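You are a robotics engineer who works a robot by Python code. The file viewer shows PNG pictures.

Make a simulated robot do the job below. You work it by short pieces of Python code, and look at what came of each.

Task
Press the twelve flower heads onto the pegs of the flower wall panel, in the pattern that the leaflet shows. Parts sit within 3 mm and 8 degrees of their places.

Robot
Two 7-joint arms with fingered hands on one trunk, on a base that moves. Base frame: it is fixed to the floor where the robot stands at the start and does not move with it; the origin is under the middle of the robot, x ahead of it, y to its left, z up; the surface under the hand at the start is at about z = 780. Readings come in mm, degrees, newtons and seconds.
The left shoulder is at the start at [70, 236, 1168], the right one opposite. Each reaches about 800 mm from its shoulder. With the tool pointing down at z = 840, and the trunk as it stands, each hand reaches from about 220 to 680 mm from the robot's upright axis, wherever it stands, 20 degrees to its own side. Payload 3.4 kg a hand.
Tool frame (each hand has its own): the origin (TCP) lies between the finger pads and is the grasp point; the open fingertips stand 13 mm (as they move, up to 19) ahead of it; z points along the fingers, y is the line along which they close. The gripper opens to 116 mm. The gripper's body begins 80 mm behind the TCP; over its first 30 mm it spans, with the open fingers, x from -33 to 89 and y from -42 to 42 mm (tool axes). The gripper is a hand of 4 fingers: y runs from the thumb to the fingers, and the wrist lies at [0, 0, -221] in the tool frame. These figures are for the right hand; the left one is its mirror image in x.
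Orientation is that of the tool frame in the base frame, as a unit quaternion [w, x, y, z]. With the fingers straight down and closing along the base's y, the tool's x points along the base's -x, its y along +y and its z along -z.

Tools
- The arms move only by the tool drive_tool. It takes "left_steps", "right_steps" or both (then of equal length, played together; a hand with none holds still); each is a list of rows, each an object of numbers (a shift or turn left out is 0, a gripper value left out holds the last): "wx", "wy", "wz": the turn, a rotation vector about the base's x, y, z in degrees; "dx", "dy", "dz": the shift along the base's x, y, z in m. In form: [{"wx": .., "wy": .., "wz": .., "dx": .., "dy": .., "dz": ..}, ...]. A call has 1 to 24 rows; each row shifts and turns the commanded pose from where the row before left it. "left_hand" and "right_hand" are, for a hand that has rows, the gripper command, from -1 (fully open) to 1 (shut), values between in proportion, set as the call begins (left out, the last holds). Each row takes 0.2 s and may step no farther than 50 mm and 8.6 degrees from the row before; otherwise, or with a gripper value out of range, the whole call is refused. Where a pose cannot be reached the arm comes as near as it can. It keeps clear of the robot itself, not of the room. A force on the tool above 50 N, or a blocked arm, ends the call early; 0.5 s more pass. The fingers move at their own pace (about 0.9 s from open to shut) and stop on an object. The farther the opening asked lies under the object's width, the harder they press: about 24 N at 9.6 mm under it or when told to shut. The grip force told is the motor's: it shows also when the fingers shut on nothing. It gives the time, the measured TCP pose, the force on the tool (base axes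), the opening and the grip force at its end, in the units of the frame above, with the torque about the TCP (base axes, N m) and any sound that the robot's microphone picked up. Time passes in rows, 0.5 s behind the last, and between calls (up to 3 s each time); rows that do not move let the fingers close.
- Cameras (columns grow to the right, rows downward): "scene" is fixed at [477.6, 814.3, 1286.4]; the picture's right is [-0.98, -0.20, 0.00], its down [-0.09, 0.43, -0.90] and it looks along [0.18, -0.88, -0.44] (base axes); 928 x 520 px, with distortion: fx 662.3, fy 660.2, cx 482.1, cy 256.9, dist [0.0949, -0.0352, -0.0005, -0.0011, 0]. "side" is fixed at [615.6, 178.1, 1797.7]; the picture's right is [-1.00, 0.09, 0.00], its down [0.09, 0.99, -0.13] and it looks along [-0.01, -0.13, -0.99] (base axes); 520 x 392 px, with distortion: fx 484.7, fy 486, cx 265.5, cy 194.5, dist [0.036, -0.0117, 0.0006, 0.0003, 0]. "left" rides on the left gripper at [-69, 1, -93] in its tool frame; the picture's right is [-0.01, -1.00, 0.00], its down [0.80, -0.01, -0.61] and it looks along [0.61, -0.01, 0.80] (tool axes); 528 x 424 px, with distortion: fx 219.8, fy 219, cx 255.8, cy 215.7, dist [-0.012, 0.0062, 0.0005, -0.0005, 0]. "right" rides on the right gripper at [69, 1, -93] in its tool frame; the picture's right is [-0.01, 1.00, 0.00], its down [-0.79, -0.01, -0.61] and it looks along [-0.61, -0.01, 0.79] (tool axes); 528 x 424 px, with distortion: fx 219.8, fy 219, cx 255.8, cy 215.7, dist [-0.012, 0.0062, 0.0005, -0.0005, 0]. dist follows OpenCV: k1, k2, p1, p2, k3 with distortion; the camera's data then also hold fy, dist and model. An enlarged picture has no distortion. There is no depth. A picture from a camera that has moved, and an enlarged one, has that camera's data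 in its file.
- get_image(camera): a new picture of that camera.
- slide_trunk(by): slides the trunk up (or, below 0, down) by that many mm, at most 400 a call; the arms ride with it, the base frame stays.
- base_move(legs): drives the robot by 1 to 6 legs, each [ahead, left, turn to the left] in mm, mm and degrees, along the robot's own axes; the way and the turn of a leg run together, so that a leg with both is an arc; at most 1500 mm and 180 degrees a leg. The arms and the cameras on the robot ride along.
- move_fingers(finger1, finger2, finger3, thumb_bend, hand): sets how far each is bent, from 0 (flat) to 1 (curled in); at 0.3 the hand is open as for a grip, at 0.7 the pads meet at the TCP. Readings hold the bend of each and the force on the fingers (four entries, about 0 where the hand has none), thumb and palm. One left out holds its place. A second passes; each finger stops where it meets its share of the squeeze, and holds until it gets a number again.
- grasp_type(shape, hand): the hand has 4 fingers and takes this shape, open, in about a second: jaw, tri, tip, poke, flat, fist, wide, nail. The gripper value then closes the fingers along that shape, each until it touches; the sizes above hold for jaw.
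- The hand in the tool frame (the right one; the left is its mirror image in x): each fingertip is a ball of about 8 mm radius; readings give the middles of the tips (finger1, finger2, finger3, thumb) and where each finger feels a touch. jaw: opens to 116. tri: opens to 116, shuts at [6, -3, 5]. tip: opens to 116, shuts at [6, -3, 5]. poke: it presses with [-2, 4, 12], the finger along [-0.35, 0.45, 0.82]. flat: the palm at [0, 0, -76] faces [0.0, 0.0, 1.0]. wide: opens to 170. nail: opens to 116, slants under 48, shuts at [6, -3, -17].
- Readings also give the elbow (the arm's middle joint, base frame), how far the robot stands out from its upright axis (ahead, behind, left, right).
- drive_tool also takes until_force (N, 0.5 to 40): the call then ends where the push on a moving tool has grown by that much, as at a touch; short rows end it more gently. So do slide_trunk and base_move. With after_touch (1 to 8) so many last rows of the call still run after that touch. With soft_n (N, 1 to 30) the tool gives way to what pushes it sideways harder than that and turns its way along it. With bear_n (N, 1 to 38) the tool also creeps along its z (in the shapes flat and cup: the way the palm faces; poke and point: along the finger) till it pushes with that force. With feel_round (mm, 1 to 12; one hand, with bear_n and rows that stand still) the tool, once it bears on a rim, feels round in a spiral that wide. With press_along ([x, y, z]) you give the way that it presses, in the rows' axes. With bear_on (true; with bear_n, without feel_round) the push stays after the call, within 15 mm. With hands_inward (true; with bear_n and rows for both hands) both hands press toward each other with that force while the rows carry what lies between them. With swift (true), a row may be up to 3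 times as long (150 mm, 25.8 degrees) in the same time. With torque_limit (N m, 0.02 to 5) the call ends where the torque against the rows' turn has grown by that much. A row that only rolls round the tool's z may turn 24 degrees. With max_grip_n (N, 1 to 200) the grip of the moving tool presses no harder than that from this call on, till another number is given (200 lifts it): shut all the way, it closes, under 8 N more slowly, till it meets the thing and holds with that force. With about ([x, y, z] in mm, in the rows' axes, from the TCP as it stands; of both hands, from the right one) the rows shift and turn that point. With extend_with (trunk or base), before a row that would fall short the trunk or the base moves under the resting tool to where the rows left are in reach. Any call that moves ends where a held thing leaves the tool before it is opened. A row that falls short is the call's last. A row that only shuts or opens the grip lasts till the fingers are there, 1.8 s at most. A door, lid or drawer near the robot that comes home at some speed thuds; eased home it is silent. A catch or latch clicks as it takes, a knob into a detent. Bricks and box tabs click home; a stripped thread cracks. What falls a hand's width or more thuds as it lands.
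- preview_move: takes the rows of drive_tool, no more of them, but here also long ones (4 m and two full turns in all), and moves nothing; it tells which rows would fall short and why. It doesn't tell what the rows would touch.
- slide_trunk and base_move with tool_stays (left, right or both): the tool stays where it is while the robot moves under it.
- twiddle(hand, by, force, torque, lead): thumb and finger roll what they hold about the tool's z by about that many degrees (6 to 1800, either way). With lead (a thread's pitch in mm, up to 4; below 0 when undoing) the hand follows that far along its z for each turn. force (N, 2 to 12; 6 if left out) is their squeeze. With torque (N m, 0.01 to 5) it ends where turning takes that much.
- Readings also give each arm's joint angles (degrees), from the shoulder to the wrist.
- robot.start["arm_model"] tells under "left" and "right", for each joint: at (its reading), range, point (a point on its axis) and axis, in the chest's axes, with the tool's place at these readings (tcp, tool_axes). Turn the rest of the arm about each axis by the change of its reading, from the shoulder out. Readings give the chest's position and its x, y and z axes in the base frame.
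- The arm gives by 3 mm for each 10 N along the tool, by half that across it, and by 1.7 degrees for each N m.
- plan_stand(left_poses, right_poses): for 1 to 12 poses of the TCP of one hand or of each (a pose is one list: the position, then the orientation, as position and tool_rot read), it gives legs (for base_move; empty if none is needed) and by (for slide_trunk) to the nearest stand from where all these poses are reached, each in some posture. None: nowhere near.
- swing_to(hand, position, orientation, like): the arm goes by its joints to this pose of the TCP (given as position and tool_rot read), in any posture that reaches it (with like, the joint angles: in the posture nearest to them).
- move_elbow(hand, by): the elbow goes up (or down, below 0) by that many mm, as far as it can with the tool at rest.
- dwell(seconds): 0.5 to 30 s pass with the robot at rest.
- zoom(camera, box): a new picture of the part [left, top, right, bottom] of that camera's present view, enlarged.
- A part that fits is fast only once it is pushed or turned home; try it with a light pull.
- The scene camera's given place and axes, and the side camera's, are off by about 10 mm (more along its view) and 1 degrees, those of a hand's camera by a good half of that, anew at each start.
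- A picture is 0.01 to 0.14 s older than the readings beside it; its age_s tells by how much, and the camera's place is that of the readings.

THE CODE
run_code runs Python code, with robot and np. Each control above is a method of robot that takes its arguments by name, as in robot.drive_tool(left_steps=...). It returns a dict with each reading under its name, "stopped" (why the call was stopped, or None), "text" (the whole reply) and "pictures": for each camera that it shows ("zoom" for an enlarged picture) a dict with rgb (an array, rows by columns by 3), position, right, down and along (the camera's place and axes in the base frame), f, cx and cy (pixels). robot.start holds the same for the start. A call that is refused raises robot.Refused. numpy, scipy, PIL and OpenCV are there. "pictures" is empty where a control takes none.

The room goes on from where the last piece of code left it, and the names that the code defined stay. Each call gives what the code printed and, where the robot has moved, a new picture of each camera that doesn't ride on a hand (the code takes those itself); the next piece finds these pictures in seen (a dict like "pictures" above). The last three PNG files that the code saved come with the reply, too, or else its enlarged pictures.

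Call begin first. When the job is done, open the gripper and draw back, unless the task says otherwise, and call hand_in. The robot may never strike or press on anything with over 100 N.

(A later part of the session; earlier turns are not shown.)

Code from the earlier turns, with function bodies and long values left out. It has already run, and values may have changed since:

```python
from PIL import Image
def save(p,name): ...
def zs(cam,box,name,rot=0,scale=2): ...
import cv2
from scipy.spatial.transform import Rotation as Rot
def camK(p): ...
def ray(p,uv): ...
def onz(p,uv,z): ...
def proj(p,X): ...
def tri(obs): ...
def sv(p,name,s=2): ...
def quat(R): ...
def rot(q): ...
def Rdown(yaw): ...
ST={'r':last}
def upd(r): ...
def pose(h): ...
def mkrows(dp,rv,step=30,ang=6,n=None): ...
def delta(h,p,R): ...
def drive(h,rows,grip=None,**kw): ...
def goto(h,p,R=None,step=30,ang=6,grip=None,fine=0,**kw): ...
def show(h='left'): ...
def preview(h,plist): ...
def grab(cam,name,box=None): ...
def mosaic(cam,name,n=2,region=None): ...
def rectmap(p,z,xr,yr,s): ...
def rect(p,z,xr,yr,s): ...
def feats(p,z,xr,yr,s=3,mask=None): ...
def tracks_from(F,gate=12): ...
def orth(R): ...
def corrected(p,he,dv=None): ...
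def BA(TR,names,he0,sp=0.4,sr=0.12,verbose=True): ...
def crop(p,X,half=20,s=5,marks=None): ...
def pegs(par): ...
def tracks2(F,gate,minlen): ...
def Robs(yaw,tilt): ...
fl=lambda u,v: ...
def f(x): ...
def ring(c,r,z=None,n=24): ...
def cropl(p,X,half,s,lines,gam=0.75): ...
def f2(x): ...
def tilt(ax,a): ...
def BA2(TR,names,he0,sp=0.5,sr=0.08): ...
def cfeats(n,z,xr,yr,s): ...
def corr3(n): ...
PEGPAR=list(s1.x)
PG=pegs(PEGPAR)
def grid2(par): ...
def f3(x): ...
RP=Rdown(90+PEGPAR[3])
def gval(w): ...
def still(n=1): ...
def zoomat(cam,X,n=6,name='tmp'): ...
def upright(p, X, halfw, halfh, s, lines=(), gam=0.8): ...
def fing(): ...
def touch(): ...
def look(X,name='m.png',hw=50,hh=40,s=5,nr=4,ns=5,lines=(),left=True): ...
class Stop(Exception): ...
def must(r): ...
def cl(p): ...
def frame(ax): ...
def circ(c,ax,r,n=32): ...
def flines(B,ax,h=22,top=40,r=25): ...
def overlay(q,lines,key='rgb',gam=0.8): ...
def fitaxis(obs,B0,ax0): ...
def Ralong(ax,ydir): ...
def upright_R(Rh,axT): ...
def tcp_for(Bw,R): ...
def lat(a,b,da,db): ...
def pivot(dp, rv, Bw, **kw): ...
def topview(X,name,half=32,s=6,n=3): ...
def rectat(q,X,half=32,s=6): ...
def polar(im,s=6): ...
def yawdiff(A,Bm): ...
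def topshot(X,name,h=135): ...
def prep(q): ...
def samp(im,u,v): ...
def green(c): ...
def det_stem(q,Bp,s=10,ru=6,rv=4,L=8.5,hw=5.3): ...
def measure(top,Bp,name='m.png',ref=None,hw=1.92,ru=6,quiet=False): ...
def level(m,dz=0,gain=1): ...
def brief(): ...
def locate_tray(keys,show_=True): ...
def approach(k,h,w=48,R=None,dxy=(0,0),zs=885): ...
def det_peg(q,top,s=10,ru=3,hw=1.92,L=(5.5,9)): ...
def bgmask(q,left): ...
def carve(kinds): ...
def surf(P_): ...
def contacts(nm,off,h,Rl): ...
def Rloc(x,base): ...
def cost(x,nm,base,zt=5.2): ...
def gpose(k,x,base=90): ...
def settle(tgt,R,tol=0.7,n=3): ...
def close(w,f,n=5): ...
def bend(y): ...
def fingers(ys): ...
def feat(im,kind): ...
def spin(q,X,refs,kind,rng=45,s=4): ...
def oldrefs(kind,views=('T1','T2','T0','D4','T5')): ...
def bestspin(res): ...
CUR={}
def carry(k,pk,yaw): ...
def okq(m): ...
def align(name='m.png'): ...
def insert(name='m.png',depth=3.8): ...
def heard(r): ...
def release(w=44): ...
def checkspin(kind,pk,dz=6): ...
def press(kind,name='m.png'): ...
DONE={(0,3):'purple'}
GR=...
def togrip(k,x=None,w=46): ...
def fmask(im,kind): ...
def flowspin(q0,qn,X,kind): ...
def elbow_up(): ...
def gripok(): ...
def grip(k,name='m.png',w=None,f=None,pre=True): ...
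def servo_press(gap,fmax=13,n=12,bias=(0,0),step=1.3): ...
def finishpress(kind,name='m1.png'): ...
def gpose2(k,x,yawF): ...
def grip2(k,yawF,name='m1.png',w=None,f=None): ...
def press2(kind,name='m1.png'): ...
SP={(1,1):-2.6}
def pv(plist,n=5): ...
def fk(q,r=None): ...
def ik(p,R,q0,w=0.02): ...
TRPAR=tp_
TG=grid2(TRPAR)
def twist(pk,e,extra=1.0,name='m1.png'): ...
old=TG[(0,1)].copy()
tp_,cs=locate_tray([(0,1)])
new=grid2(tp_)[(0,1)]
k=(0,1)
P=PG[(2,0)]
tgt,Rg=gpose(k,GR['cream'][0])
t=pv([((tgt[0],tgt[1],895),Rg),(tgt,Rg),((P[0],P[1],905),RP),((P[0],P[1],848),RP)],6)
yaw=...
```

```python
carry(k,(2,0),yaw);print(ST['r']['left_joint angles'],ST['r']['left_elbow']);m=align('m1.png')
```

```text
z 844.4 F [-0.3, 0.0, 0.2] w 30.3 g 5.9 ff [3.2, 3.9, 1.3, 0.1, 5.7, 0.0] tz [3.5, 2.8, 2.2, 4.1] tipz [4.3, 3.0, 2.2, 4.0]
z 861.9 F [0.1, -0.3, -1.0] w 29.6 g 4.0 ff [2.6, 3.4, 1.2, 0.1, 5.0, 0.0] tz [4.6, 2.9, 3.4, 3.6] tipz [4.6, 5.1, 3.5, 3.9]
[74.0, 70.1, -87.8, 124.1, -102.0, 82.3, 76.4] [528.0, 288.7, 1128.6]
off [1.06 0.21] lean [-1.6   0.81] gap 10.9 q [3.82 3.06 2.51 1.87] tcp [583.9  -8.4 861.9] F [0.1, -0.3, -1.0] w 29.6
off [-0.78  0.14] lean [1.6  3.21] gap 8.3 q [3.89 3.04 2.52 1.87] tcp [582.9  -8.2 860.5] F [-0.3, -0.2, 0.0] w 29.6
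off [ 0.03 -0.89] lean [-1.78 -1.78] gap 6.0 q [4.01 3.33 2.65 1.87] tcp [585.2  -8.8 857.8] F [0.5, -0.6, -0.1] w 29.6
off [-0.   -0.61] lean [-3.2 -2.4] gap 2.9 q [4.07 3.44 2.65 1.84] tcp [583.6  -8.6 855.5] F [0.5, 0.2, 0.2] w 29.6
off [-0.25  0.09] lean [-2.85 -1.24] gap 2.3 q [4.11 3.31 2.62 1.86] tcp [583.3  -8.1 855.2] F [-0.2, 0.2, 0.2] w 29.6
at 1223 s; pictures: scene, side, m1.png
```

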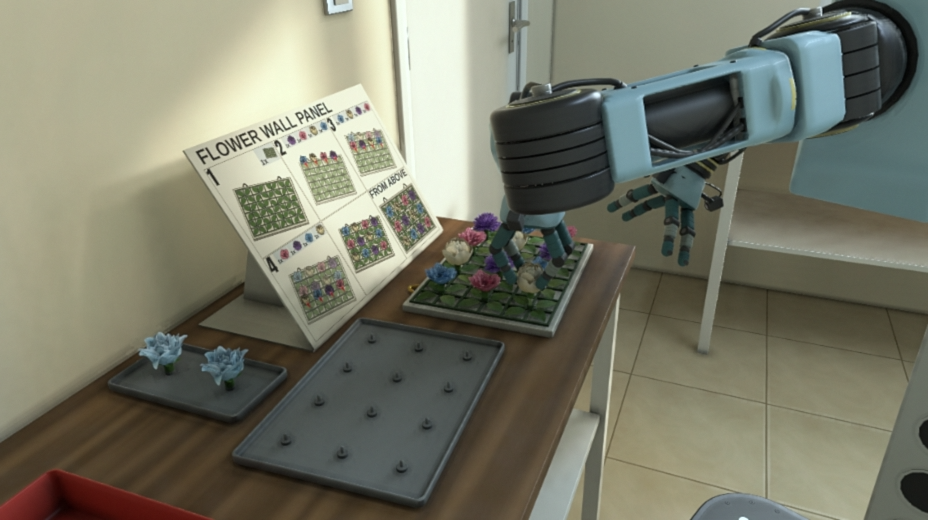

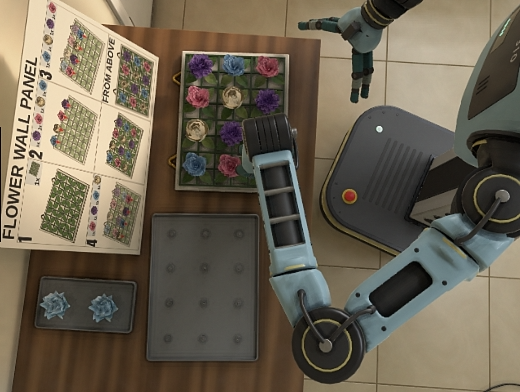

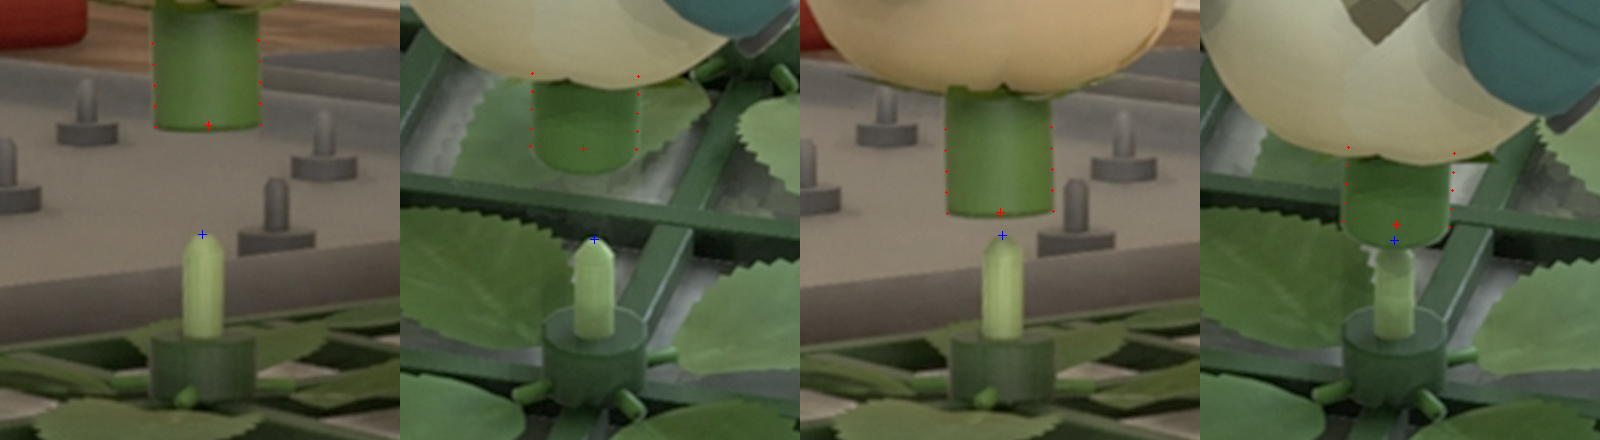

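```python
insert('m2.png');release();e=checkspin('cream',(2,0));elbow_up()
top=CUR['top'];m=measure(top,top+[0,0,CUR['m']['gap']],name='m1.png',ru=2.5)
```

```text
gap 1.2 off [0.4  1.13] lean [-7. -5.] F [-0.04, 0.08, -0.34] w 29.6 ff [2.5, 3.3, 1.2, 0.0, 4.9, 0.1] q [4.1 3.3 2.6 1.9]
gap 1.2 off [0.4  1.16] lean [-5. -3.] F [0.07, 0.3, -0.49] w 29.6 ff [2.5, 3.4, 1.1, 0.0, 4.9, 0.0] q [4.1 3.3 2.5 1.9]
gap 1.6 off [-0.25  0.58] lean [-2. -2.] F [-0.2, 0.35, -0.1] w 30.1 ff [3.0, 3.4, 1.3, 0.1, 5.1, 0.1] q [4.1 3.3 2.6 1.9]
gap 0.6 off [0.27 0.88] lean [-4. -5.] F [-0.39, -0.12, -0.05] w 30.0 ff [3.0, 3.3, 1.4, 0.1, 5.0, 0.0] q [4.  3.5 2.6 1.9]
gap -1.1 off [0.49 0.42] lean [-2. -2.] F [-0.23, -0.13, 0.04] w 30.1 ff [3.0, 3.3, 1.2, 0.0, 5.2, 0.0] q [3.9 3.3 2.6 1.8]
gap -1.8 off [-0.35 -0.6 ] lean [4. 5.] F [0.31, 0.39, 1.25] w 28.8 ff [2.7, 2.8, 1.6, 0.0, 4.5, 0.1] q [4.  3.2 2.6 1.8]
gap -2.6 off [3.39 3.14] lean [-0.  1.] F [0.05, 1.24, 1.92] w 29.6 ff [4.0, 4.4, 1.9, 0.1, 6.1, 0.0] q [3.9 3.2 2.5 1.5]
gap -2.6 off [0.43 0.25] lean [-0.  1.] F [-0.26, 1.0, 1.43] w 29.6 ff [4.1, 4.3, 1.8, 0.1, 6.2, 0.1] q [3.9 3.2 2.5 1.5]
gap -3.3 off [3.26 2.9 ] lean [2. 4.] F [-0.15, 1.08, 2.43] w 29.7 ff [4.3, 4.2, 1.8, 0.0, 6.1, 0.1] q [3.9 3.1 2.5 1.5]
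gap -4.1 off [3.41 3.39] lean [ 0. -1.] F [0.2, 1.27, 2.67] w 29.7 ff [4.4, 4.2, 1.9, 0.0, 6.1, 0.1] q [3.8 3.2 2.4 1.5]
spin error 0.4 0.48
off [3.47 3.33] lean [-0.18  1.43] gap -4.1 q [3.91 3.07 2.31 1.42] tcp [583.   -8.7 896.2] F [-0.9, -0.2, -0.1] w 43.6
at 1237 s; pictures: scene, side, m2.png, m1.png
```

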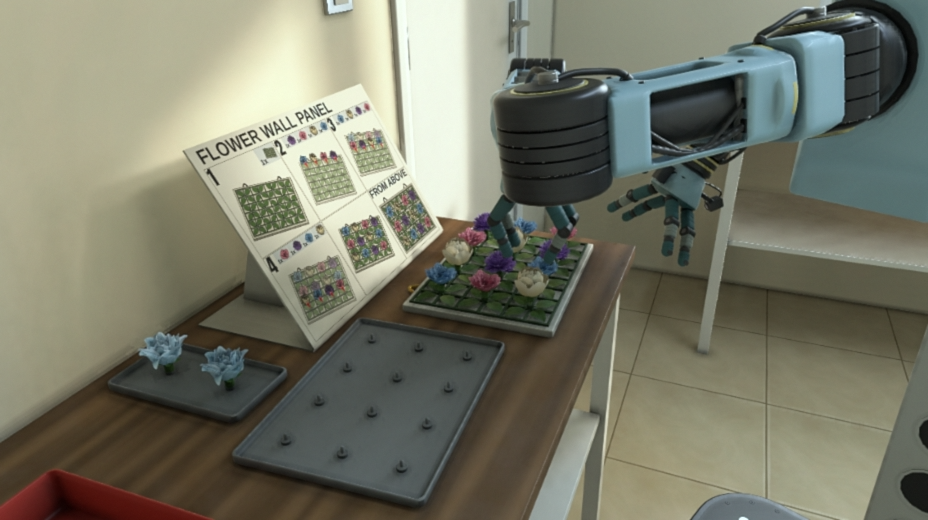

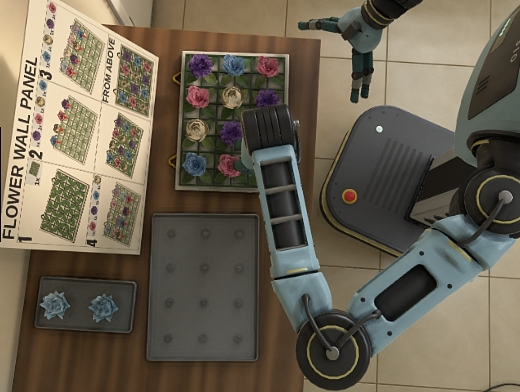

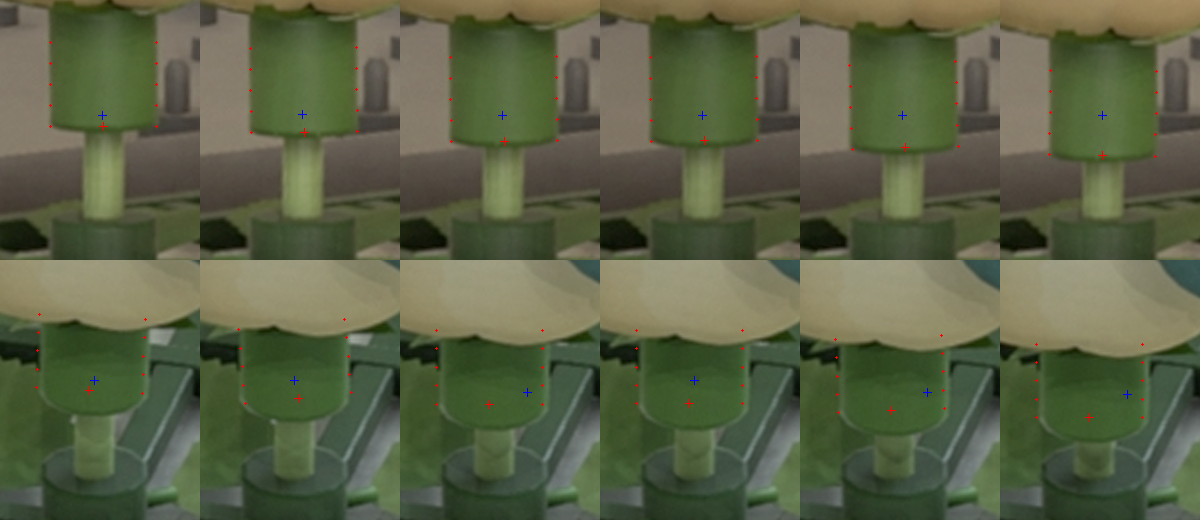

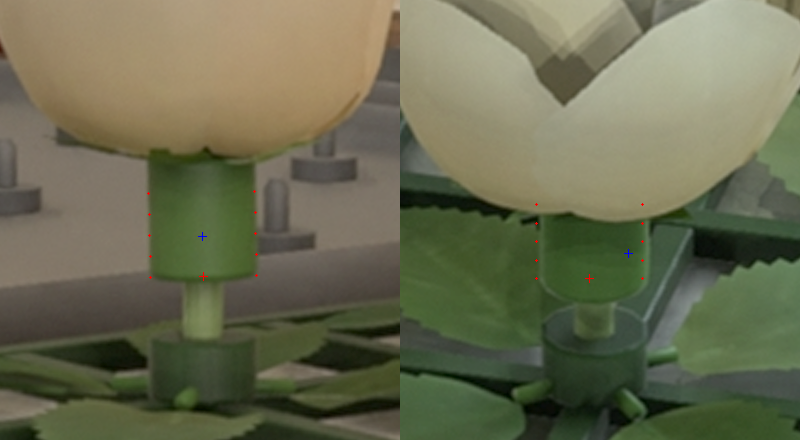

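```python
press2('cream');print(DONE,SP)
```

```text
STOPPED stopped in row 10 (left hand): the force on the tool changed by as much as was asked; the commanded pose now lies on the row's line, as far along as the tool got
z 874.2 F [-0.3, -0.2, -0.1] w 0.0 g 0.1 ff [0.0, 0.0, 0.1, 0.0, 0.0, 0.1] tz [] tipz [-21.5, -20.8, -21.1, 6.8]
z 873.2 [0.32 0.17 0.82] [] | z 872.7 [0.11 0.11 2.94] [] | z 871.8 [-0.14 -0.25  5.64] [] | z 870.5 [0.87 0.27 7.86] [] | z 869.6 [ 0.99 -0.04  5.74] [] | z 869.3 [ 0.22  0.79 10.66] [] | z 865.6 [1.47 0.04 4.87] ['heard: snap'] | z 866.6 [1.28 0.87 7.7 ] [] | z 865.9 [ 1.76  0.58 12.54] [] | 
spin error 0.4 0.5
{(0, 3): 'purple', (0, 2): 'pink', (0, 1): 'cream', (0, 0): 'blue', (1, 3): 'blue', (1, 2): 'cream', (1, 1): 'purple', (1, 0): 'pink', (2, 3): 'pink', (2, 2): 'purple', (2, 1): 'blue', (2, 0): 'cream'} {(1, 1): -2.6, (1, 0): np.float64(0.37973146973318617), (2, 3): np.float64(1.3797314697331862), (2, 2): np.float64(-0.6202685302668138), (2, 1): np.float64(-3.620268530266813), (2, 0): np.float64(0.37973146973318617)}
at 1257 s; pictures: scene, side, m1.png
```

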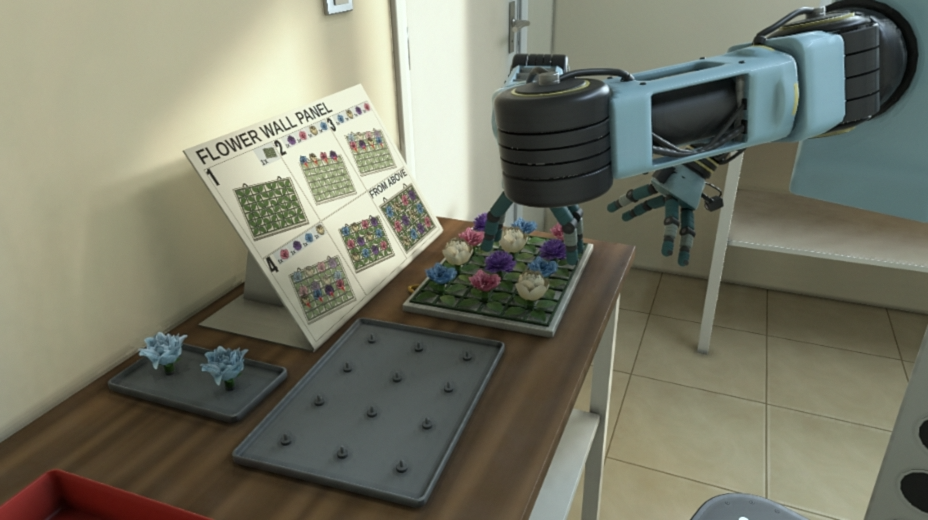

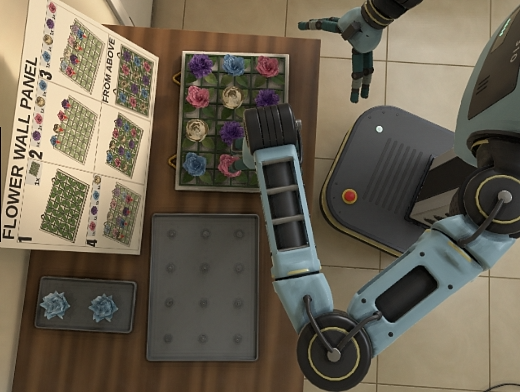

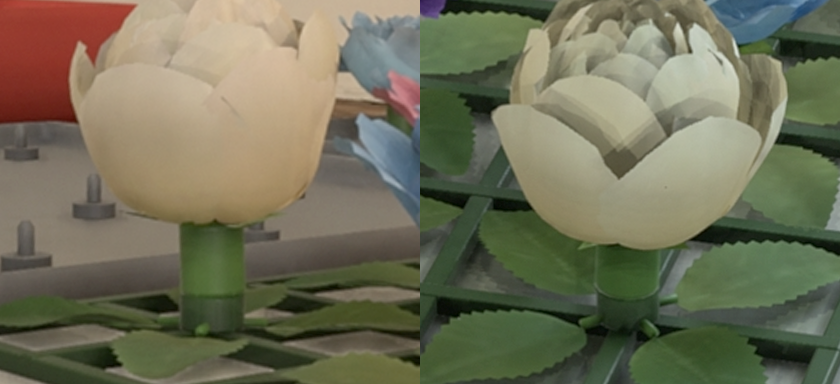

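```python
must(drive('left',still(2),grip=gval(60)))
for pk in [(0,0),(0,1),(0,2),(0,3),(1,3),(1,2)]:
    P=PG[pk];t=pv([((P[0],P[1],905),RP)],4)
    if not t.startswith('every'): print(pk,t);continue
    must(goto('left',(P[0],P[1],905),RP,step=20));print(pk,DONE[pk],end=' ');SP[pk]=checkspin(DONE[pk],pk,dz=0)
must(goto('left',(640,-100,960),RP));must(goto('left',(640,130,980),RP))
rowsR=[];rowsS=[]
for i in range(3):
    a_=[];b_=[]
    for j in range(4):
        X=np.array([PG[(i,j)][0],PG[(i,j)][1],806])
        a_.append(upright(zoomat('right',X,6),X,12,14,10)['view']);b_.append(upright(zoomat('scene',X,6),X,12,14,10)['view'])
    rowsR.append(np.hstack(a_));rowsS.append(np.hstack(b_))
Image.fromarray(np.vstack(rowsR)).save('m1.png');Image.fromarray(np.vstack(rowsS)).save('m2.png')
```

```text
(0, 0) blue spin error -7.6 0.73
(0, 1) cream spin error 0.4 0.53
(0, 2) pink spin error -0.6 0.69
(0, 3) purple spin error -4.6 0.8
(1, 3) blue spin error -0.6 0.68
(1, 2) cream spin error 4.4 0.47
at 1271 s; pictures: scene, side, m1.png, m2.png
```

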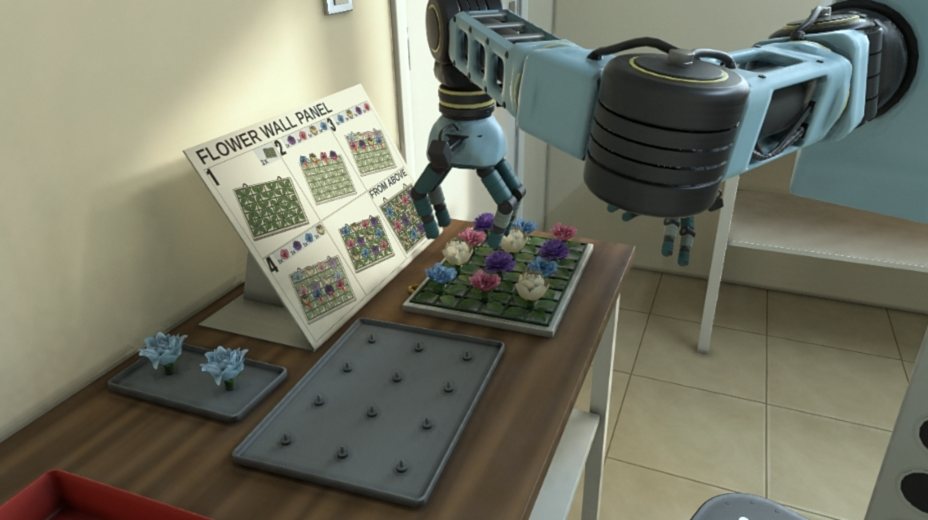

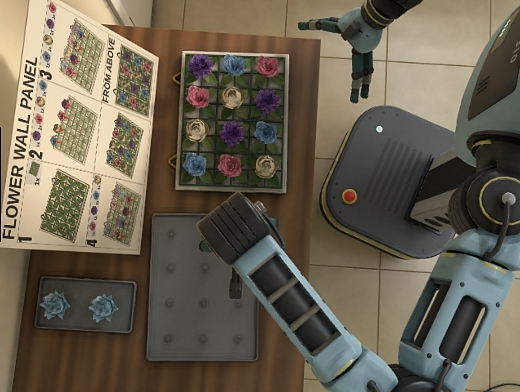

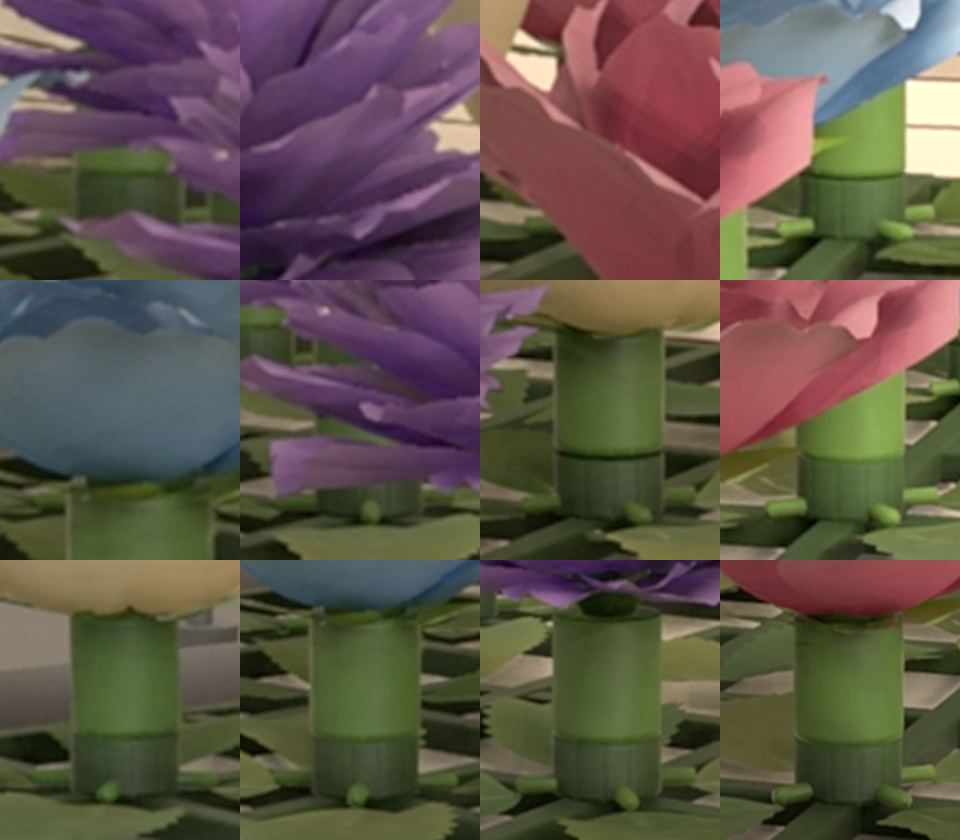

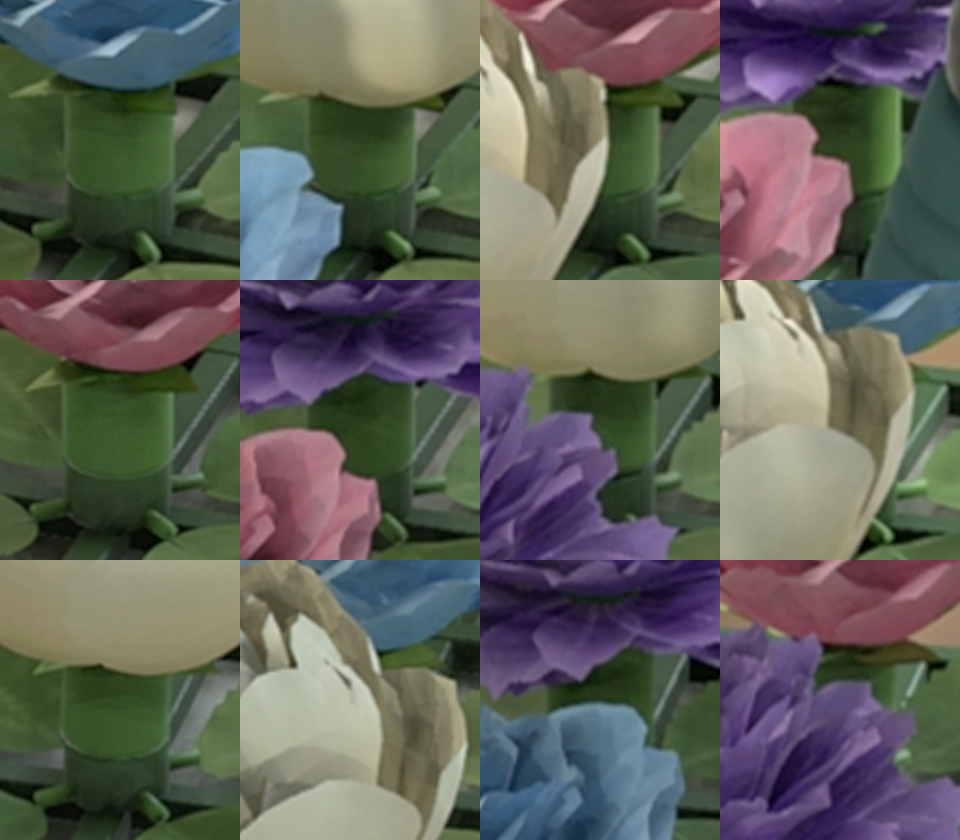

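```python
must(goto('left',(700,0,930),RP))
twist((0,0),-7.6,extra=3.5)
pk=(1,2);CUR['pk']=pk;P=PG[pk]
must(goto('left',(P[0]-2,P[1],905),RP,step=20))
upd(robot.grasp_type(shape='poke',hand='left'))
must(goto('left',(P[0]-2,P[1],801.8+53+18),RP,step=6,fine=2))
r=drive('left',mkrows([0,0,-10],[0,0,0],step=1),until_force=1.5);brief();Fm=np.zeros(3)
for i in range(9):
    latv=np.clip(0.5*Fm[:2],-1,1) if (Fm[2]>2 and np.hypot(*Fm[:2])>0.6) else np.zeros(2)
    r=must(drive('left',mkrows([latv[0],latv[1],-1.3],[0,0,0],n=2)+still(2)));Fm=np.array(r['left_mean force'])
    print('z %.1f'%r['left_position'][2],Fm,heard(r),end=' | ')
    if Fm[2]>11 or np.hypot(*Fm[:2])>4: break
finishpress('cream','m2.png');SP[pk]=checkspin('cream',pk,dz=0)
```

```text
err [ 2.11 -0.61 -1.1 ]
z 835.2 F [-0.73, -0.06, -0.12] w 30.1 g 3.3 ff [3.3, 1.6, 3.0, 0.1, 0.7, 0.0] tz [4.9, 5.9, 5.7, 4.8] tipz [4.6, 3.7, 4.6, 4.3]
[-0.07, 0.01, -0.01] []
z 835.4 F [0.4, -1.2, 0.1] w 29.4 g 3.4 ff [3.2, 1.7, 4.1, 0.0, 0.9, 0.1] tz [5.1, 7.7, 6.8, 4.8] tipz [4.6, 4.2, 5.3, 4.3]
[0.01, -0.02, -0.03] []
z 835.6 F [0.4, -0.3, -0.5] w 29.1 g 2.7 ff [3.2, 1.3, 3.4, 0.0, 1.0, 0.0] tz [6.1, 7.9, 5.9, 5.0] tipz [4.6, 4.2, 5.3, 4.3]
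[-0.02, -0.03, -0.01] []
z 836.4 F [-0.2, 0.1, 0.4] w 30.9 g 3.7 ff [3.4, 0.9, 3.4, 0.0, 0.9, 0.0] tz [6.0, 5.7, 5.1, 5.0] tipz [5.3, 4.3, 5.3, 4.3]
[0.0, -0.04, -0.04] []
z 836.2 F [-0.2, -0.5, 1.2] w 31.6 g 3.4 ff [2.7, 0.8, 4.0, 0.1, 1.1, 0.0] tz [5.5, 5.5, 6.7, 5.3] tipz [3.2, 4.3, 5.3, 4.3]
z 836.4 F [0.29, -0.43, 0.62] w 44.1 g 0.0 ff [0.1, 0.0, 0.1, 0.1, 0.1, 0.1] tz [] tipz [3.5, 5.4, 5.1, 4.7]
spin error 0.4 0.7
STOPPED stopped in row 7 (left hand): the force on the tool changed by as much as was asked; the commanded pose now lies on the row's line, as far along as the tool got
z 868.3 F [0.8, -0.1, -0.4] w 0.0 g 0.0 ff [0.0, 0.1, 0.0, 0.0, 0.0, 0.0] tz [] tipz [-20.7, -21.2, -20.6, 5.9]
z 867.9 [0.09 0.34 0.52] [] | z 869.3 [0.38 0.24 2.83] [] | z 866.8 [0.24 0.28 5.29] [] | z 866.9 [ 0.57  1.04 10.97] [] | z 867.0 [ 1.11  0.98 11.51] [] | spin error 7.4 0.44
at 1309 s; pictures: scene, side, m1.png, m2.png
```

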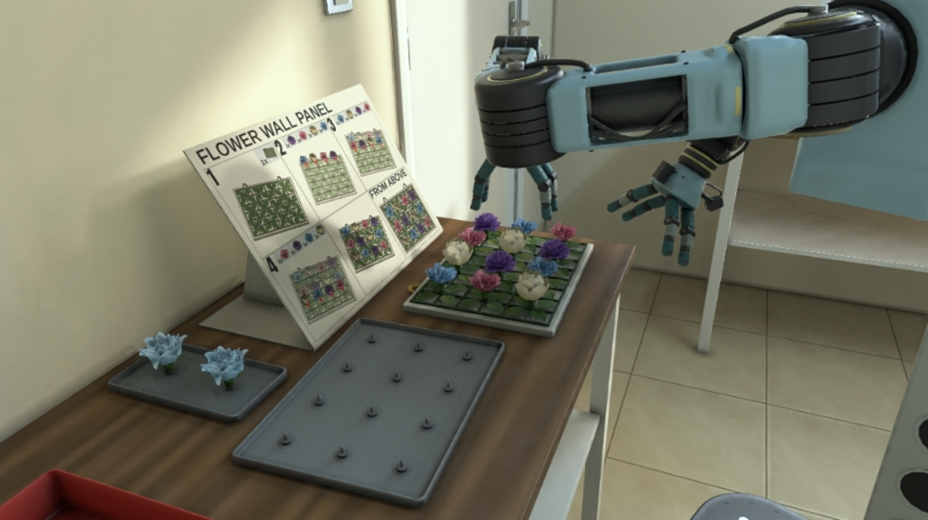

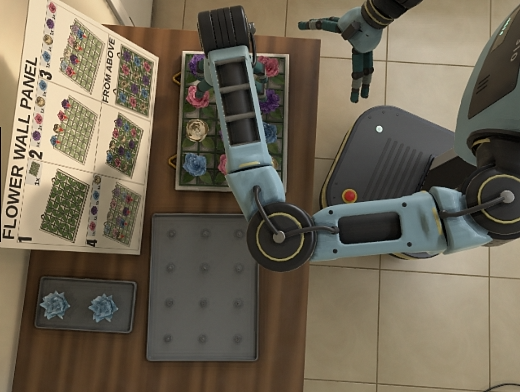

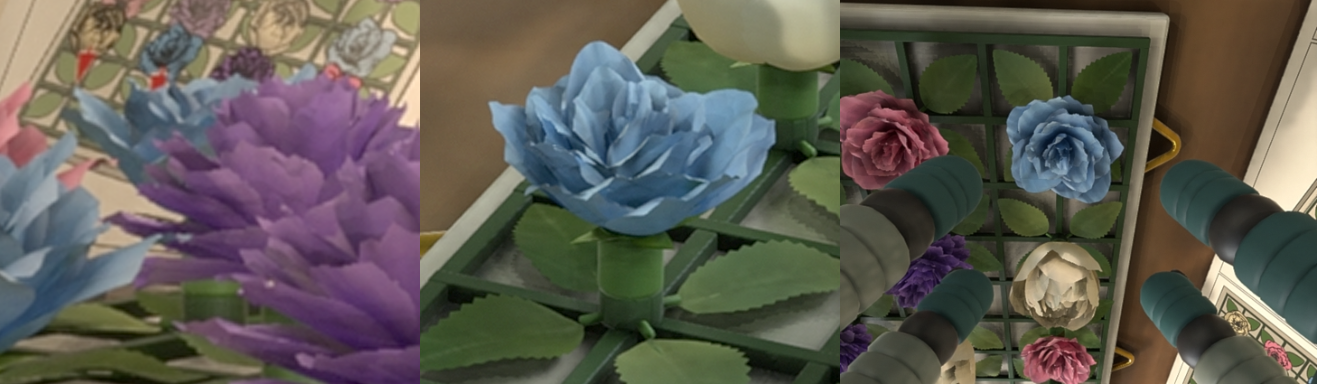

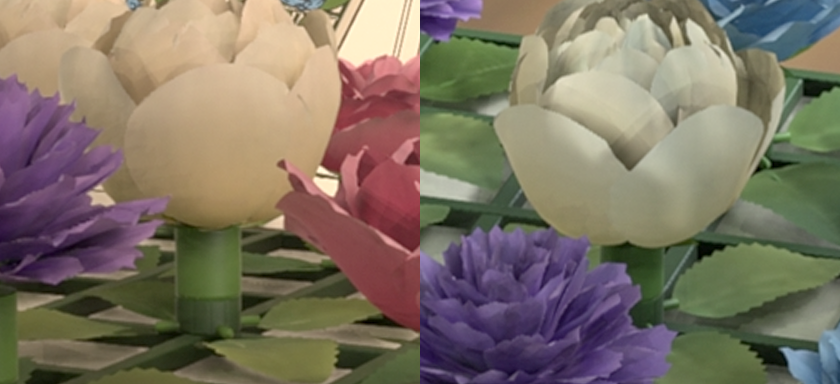

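```python
twist((1,2),7.0,extra=0.5,name='m1.png')
P=PG[(0,3)];Rg=Rot.from_euler('z',-4.6,degrees=True)*RP
t=pv([((P[0],P[1],900),Rg),((P[0],P[1],832),Rg),((P[0],P[1],832),RP)],4);print(t)
if t.startswith('every'): twist((0,3),-4.6,extra=1.5,name='m2.png')
print({k:round(float(v),1) for k,v in SP.items()})
```

```text
err [ 0.16 -0.51  0.6 ]
z 844.7 F [-0.15, -0.56, -0.26] w 29.3 g 5.5 ff [3.5, 4.9, 2.0, 0.1, 5.6, 0.0] tz [3.8, 4.6, 3.4, 3.3] tipz [4.3, 4.5, 4.5, 3.7]
[0.0, 0.03, -0.03] []
z 844.1 F [-1.0, -2.4, -0.4] w 29.4 g 3.4 ff [2.7, 4.8, 1.7, 0.1, 4.6, 0.0] tz [4.5, 5.5, 2.9, 3.8] tipz [5.6, 4.5, 4.5, 5.0]
[-0.01, -0.02, 0.03] []
z 843.8 F [-0.6, -0.5, 0.9] w 29.5 g 3.8 ff [2.4, 5.0, 1.4, 0.1, 5.5, 0.1] tz [4.2, 4.8, 2.2, 4.5] tipz [5.6, 3.3, 3.7, 5.0]
[-0.04, -0.01, 0.01] []
z 843.6 F [0.8, 0.0, -0.2] w 29.5 g 3.4 ff [2.3, 4.8, 1.4, 0.1, 5.8, 0.1] tz [3.8, 3.7, 2.9, 4.0] tipz [5.6, 3.3, 3.7, 5.0]
z 843.9 F [0.47, -0.61, -0.23] w 45.6 g 0.1 ff [0.1, 0.0, 0.0, 0.0, 0.0, 0.0] tz [] tipz [5.1, 4.9, 5.1, 5.1]
spin error 0.4 0.52
elbow [580.9, 141.6, 1155.3]
every row is in reach
err [1.11 1.88 1.  ]
z 832.0 F [-0.6, 0.63, 0.36] w 35.4 g 4.8 ff [2.9, 1.9, 2.7, 0.0, 1.2, 0.0] tz [5.0, 4.9, 6.2, 4.5] tipz [3.9, 4.2, 4.0, 4.2]
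[-0.01, 0.04, -0.04] []
z 832.2 F [-1.2, 0.5, -0.3] w 35.3 g 4.2 ff [3.1, 2.1, 2.5, 0.0, 1.0, 0.0] tz [6.8, 5.4, 5.4, 4.6] tipz [3.9, 4.2, 4.0, 4.2]
[-0.02, 0.04, 0.0] []
z 832.4 F [-1.4, 0.5, 0.7] w 36.8 g 3.5 ff [3.2, 1.9, 2.5, 0.0, 0.4, 0.0] tz [5.4, 3.7, 5.5, 5.3] tipz [3.9, 4.2, 4.0, 4.2]
[-0.03, -0.03, -0.02] []
z 832.5 F [-0.1, -1.4, 3.2] w 35.5 g 4.7 ff [3.0, 2.4, 4.3, 0.1, 1.5, 0.1] tz [5.3, 3.9, 6.2, 5.5] tipz [3.9, 3.0, 4.7, 4.2]
z 831.8 F [0.18, -0.49, 0.91] w 45.3 g 0.1 ff [0.0, 0.1, 0.0, 0.1, 0.1, 0.0] tz [] tipz [4.0, 3.9, 5.1, 3.9]
spin error 0.4 0.79
{(1, 1): -2.6, (1, 0): 0.4, (2, 3): 1.4, (2, 2): -0.6, (2, 1): -3.6, (2, 0): 0.4, (0, 0): 0.4, (0, 1): 0.4, (0, 2): -0.6, (0, 3): 0.4, (1, 3): -0.6, (1, 2): 0.4}
at 1345 s; pictures: scene, side, m1.png, m2.png
```

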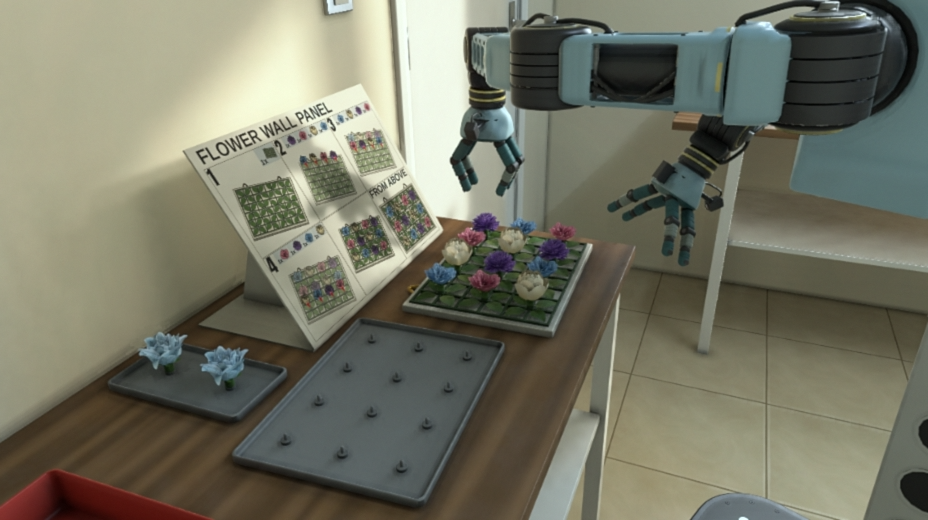

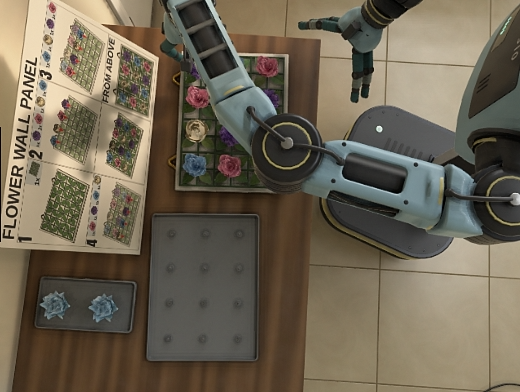

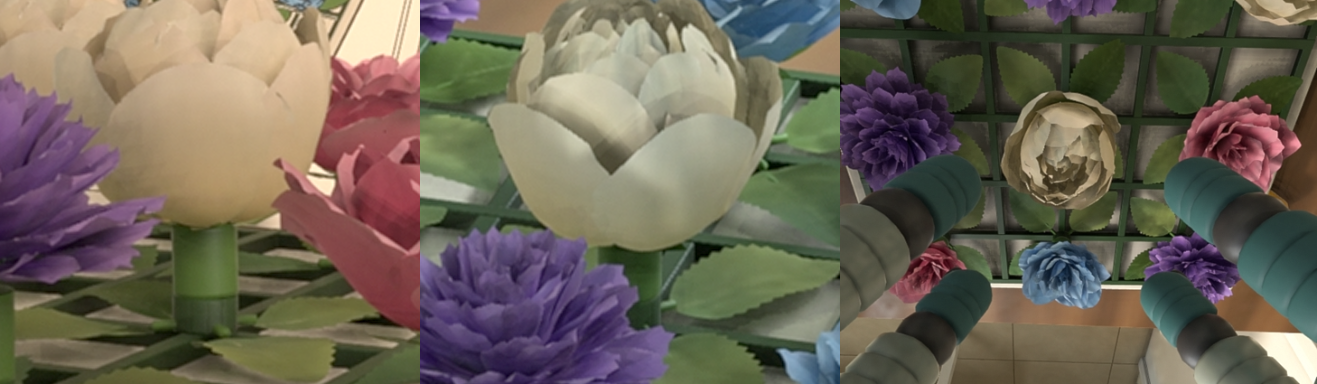

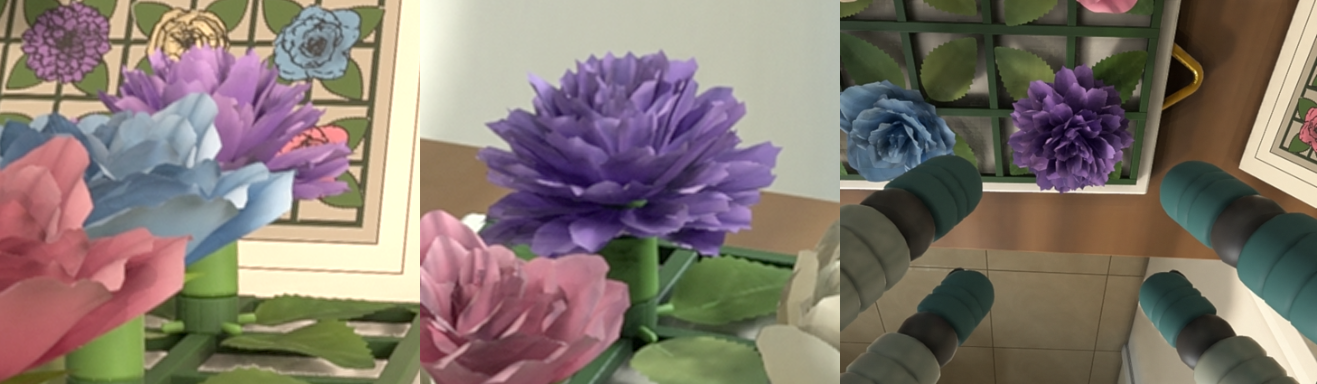

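```python
must(goto('left',(640,-190,960),RP,step=20))
print(pv([((620,100,1000),RP),((560,260,1020),Rdown(40))],8))
must(goto('left',(620,100,1000),RP));must(goto('left',(560,260,1020),Rdown(40),grip=-1))
pan=grab('side','fin',[160,40,310,200])['rgb'];lf=grab('side','finl',[90,30,190,130])['rgb']
pan=np.rot90(np.asarray(pan).astype(np.uint8),-1);lf=np.rot90(np.asarray(lf).astype(np.uint8),-1)
H=700;ims=[cv2.resize(np.ascontiguousarray(x),(int(x.shape[1]*H/x.shape[0]),H),interpolation=cv2.INTER_CUBIC) for x in(lf,pan)]
Image.fromarray(np.hstack(ims)).save('m1.png')
X=np.array([830,-195,850.]);q=upright(zoomat('right',X,3),X,110,80,4);Image.fromarray(q['view']).save('m2.png')
rowsS=[]
for i in range(3):
    b_=[]
    for j in range(4):
        X=np.array([PG[(i,j)][0],PG[(i,j)][1],806])
        cam='right' if (i,j) in[(0,3),(1,2),(1,3),(2,1),(2,2),(2,3)] else 'scene'
        b_.append(upright(zoomat(cam,X,6),X,12,12,10)['view'])
    rowsS.append(np.hstack(b_))
Image.fromarray(np.vstack(rowsS)).save('m3.png')
```

```text
every row is in reach
at 1352 s; pictures: scene, side, m1.png, m2.png, m3.png
```

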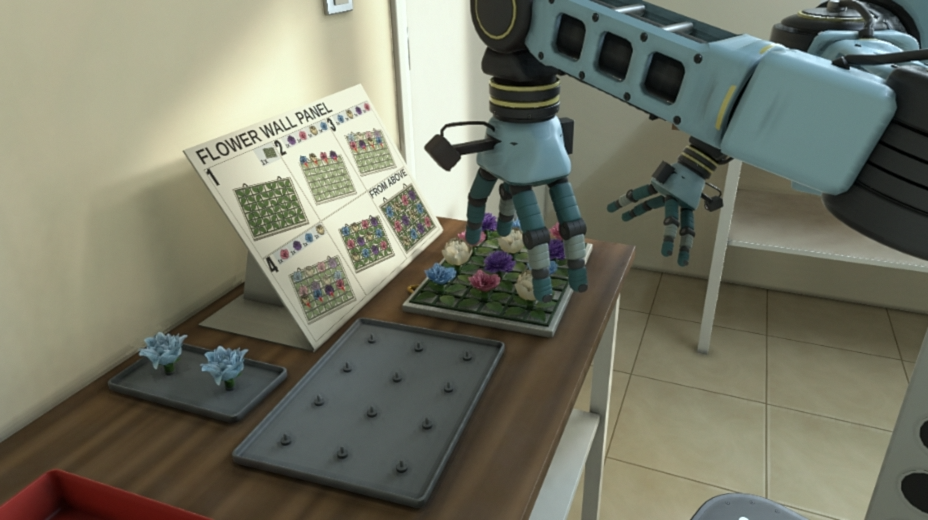

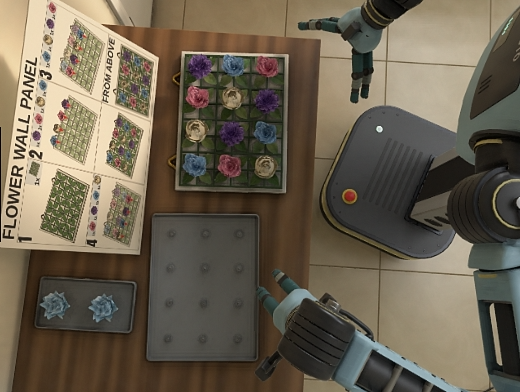

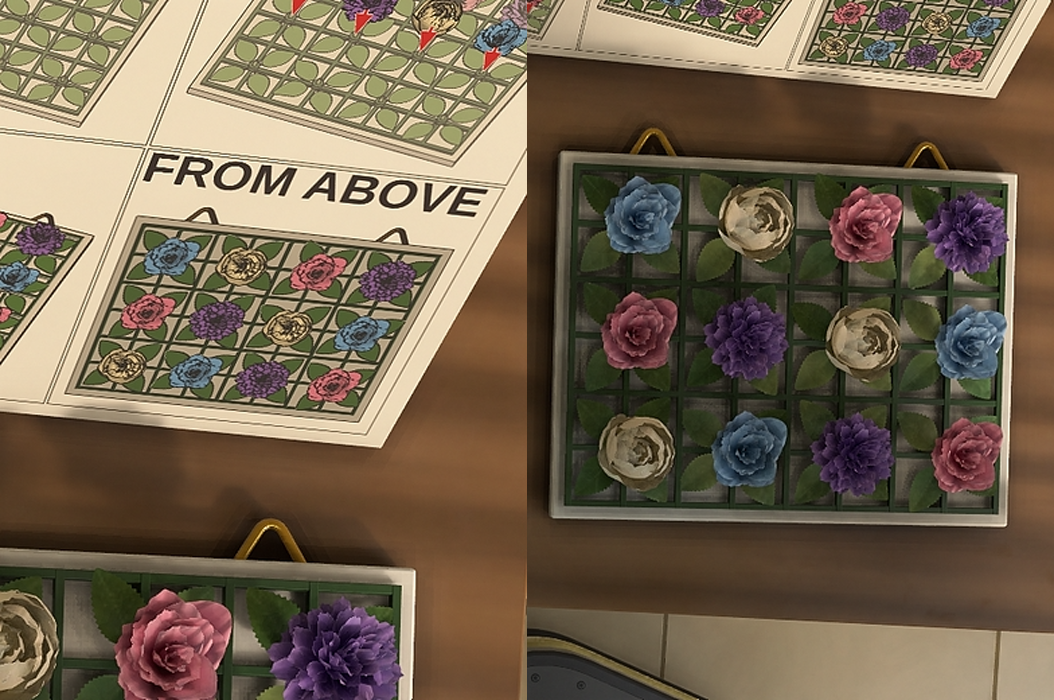

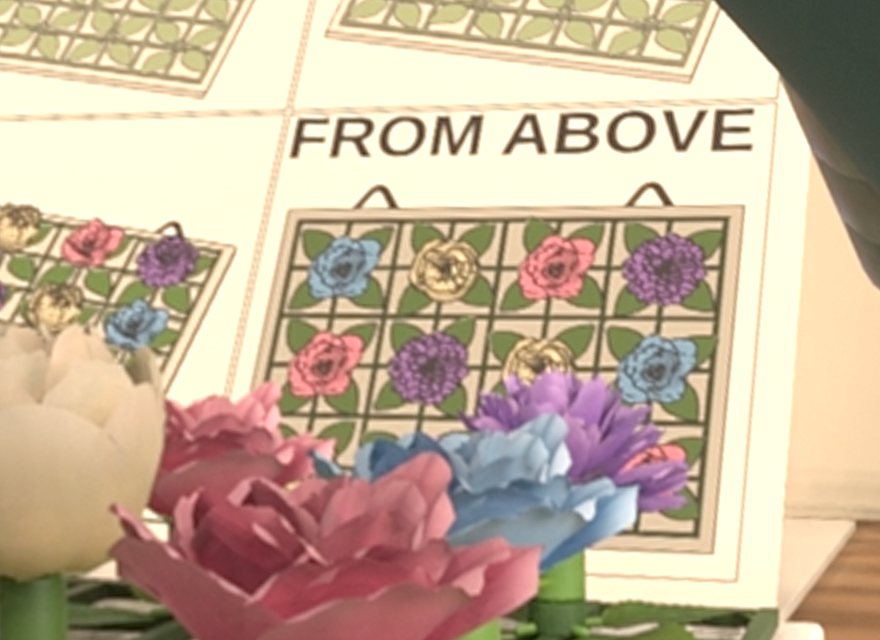

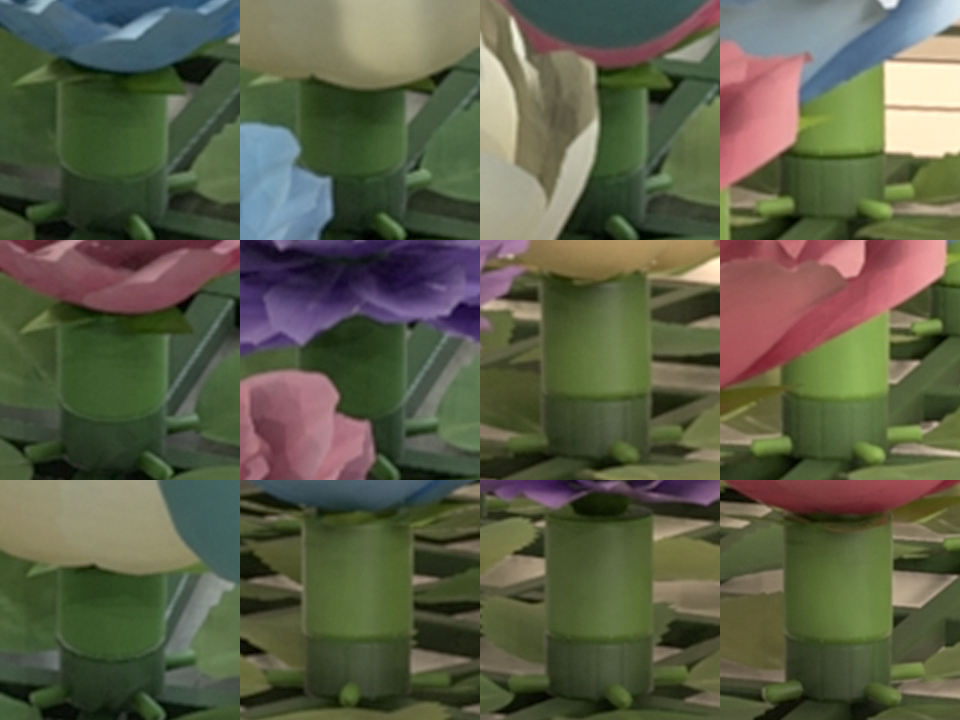

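```python
p0,Rh=pose('right');tg=p0+[-25,-25,130]
t=preview('right',[(tg,Rh)]);print(t)
if t.startswith('every'): must(goto('right',tg,Rh,step=15))
r=upd(robot.dwell(seconds=2));print(r['left_position'],r['left_width'],r['right_position'],r['right_width'],heard(r))
```

```text
right hand would fall short: row 1 (row 1: joint 4 at its end (1 is at the shoulder); short by 12.0 mm and 0.0 degrees; the last pose is in reach with the trunk moved by 50.0 mm; with extend_with the robot looks for a place from which the rows are in reach)
right fingertips at the last pose, as now bent (base frame): [[341.0, -166.0, 958.0], [368.0, -151.0, 980.0], [456.0, -313.0, 980.0], [429.0, -329.0, 958.0]]
[558.5, 259.4, 1017.4] 115.9 [428.9, -210.8, 828.6] 166.2 []
at 1354 s; pictures: scene, side
```

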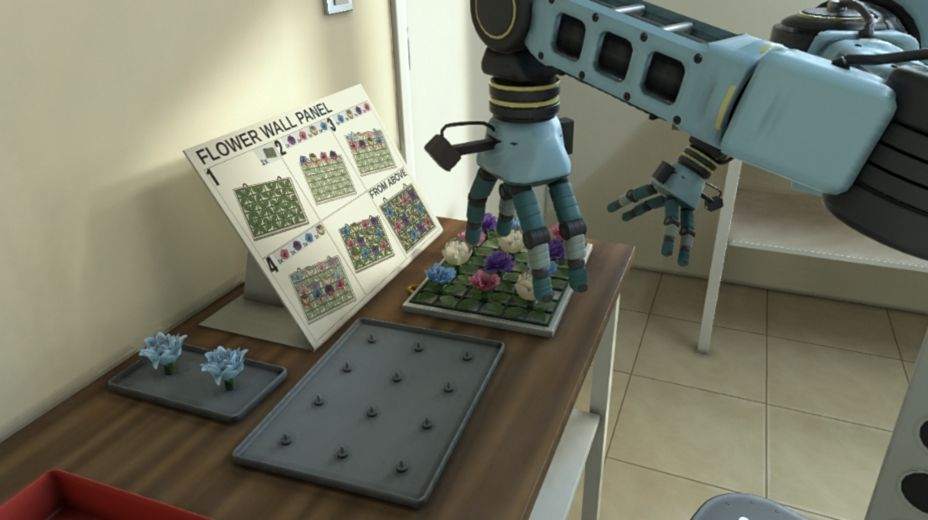

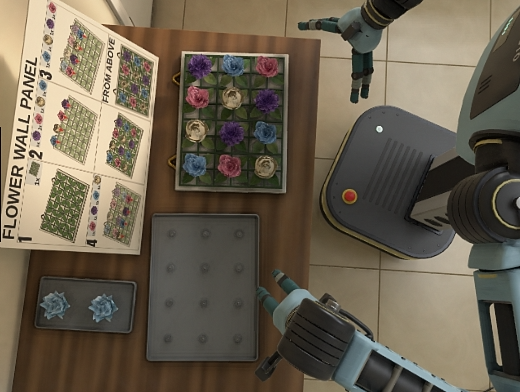

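```python
r=upd(robot.slide_trunk(by=140));print(r['stopped'],r['left_position'],r['right_position'],r['left_force'],r['right_force'],heard(r))
p=grab('scene','fin2',[380,190,620,345])['rgb'];Image.fromarray(np.asarray(p).astype(np.uint8)).save('m1.png')
```

```text
None [558.1, 259.4, 1155.4] [428.5, -210.9, 968.3] [-0.6, 0.5, 0.3] [0.1, 0.6, 0.8] []
at 1357 s; pictures: scene, side, m1.png
```

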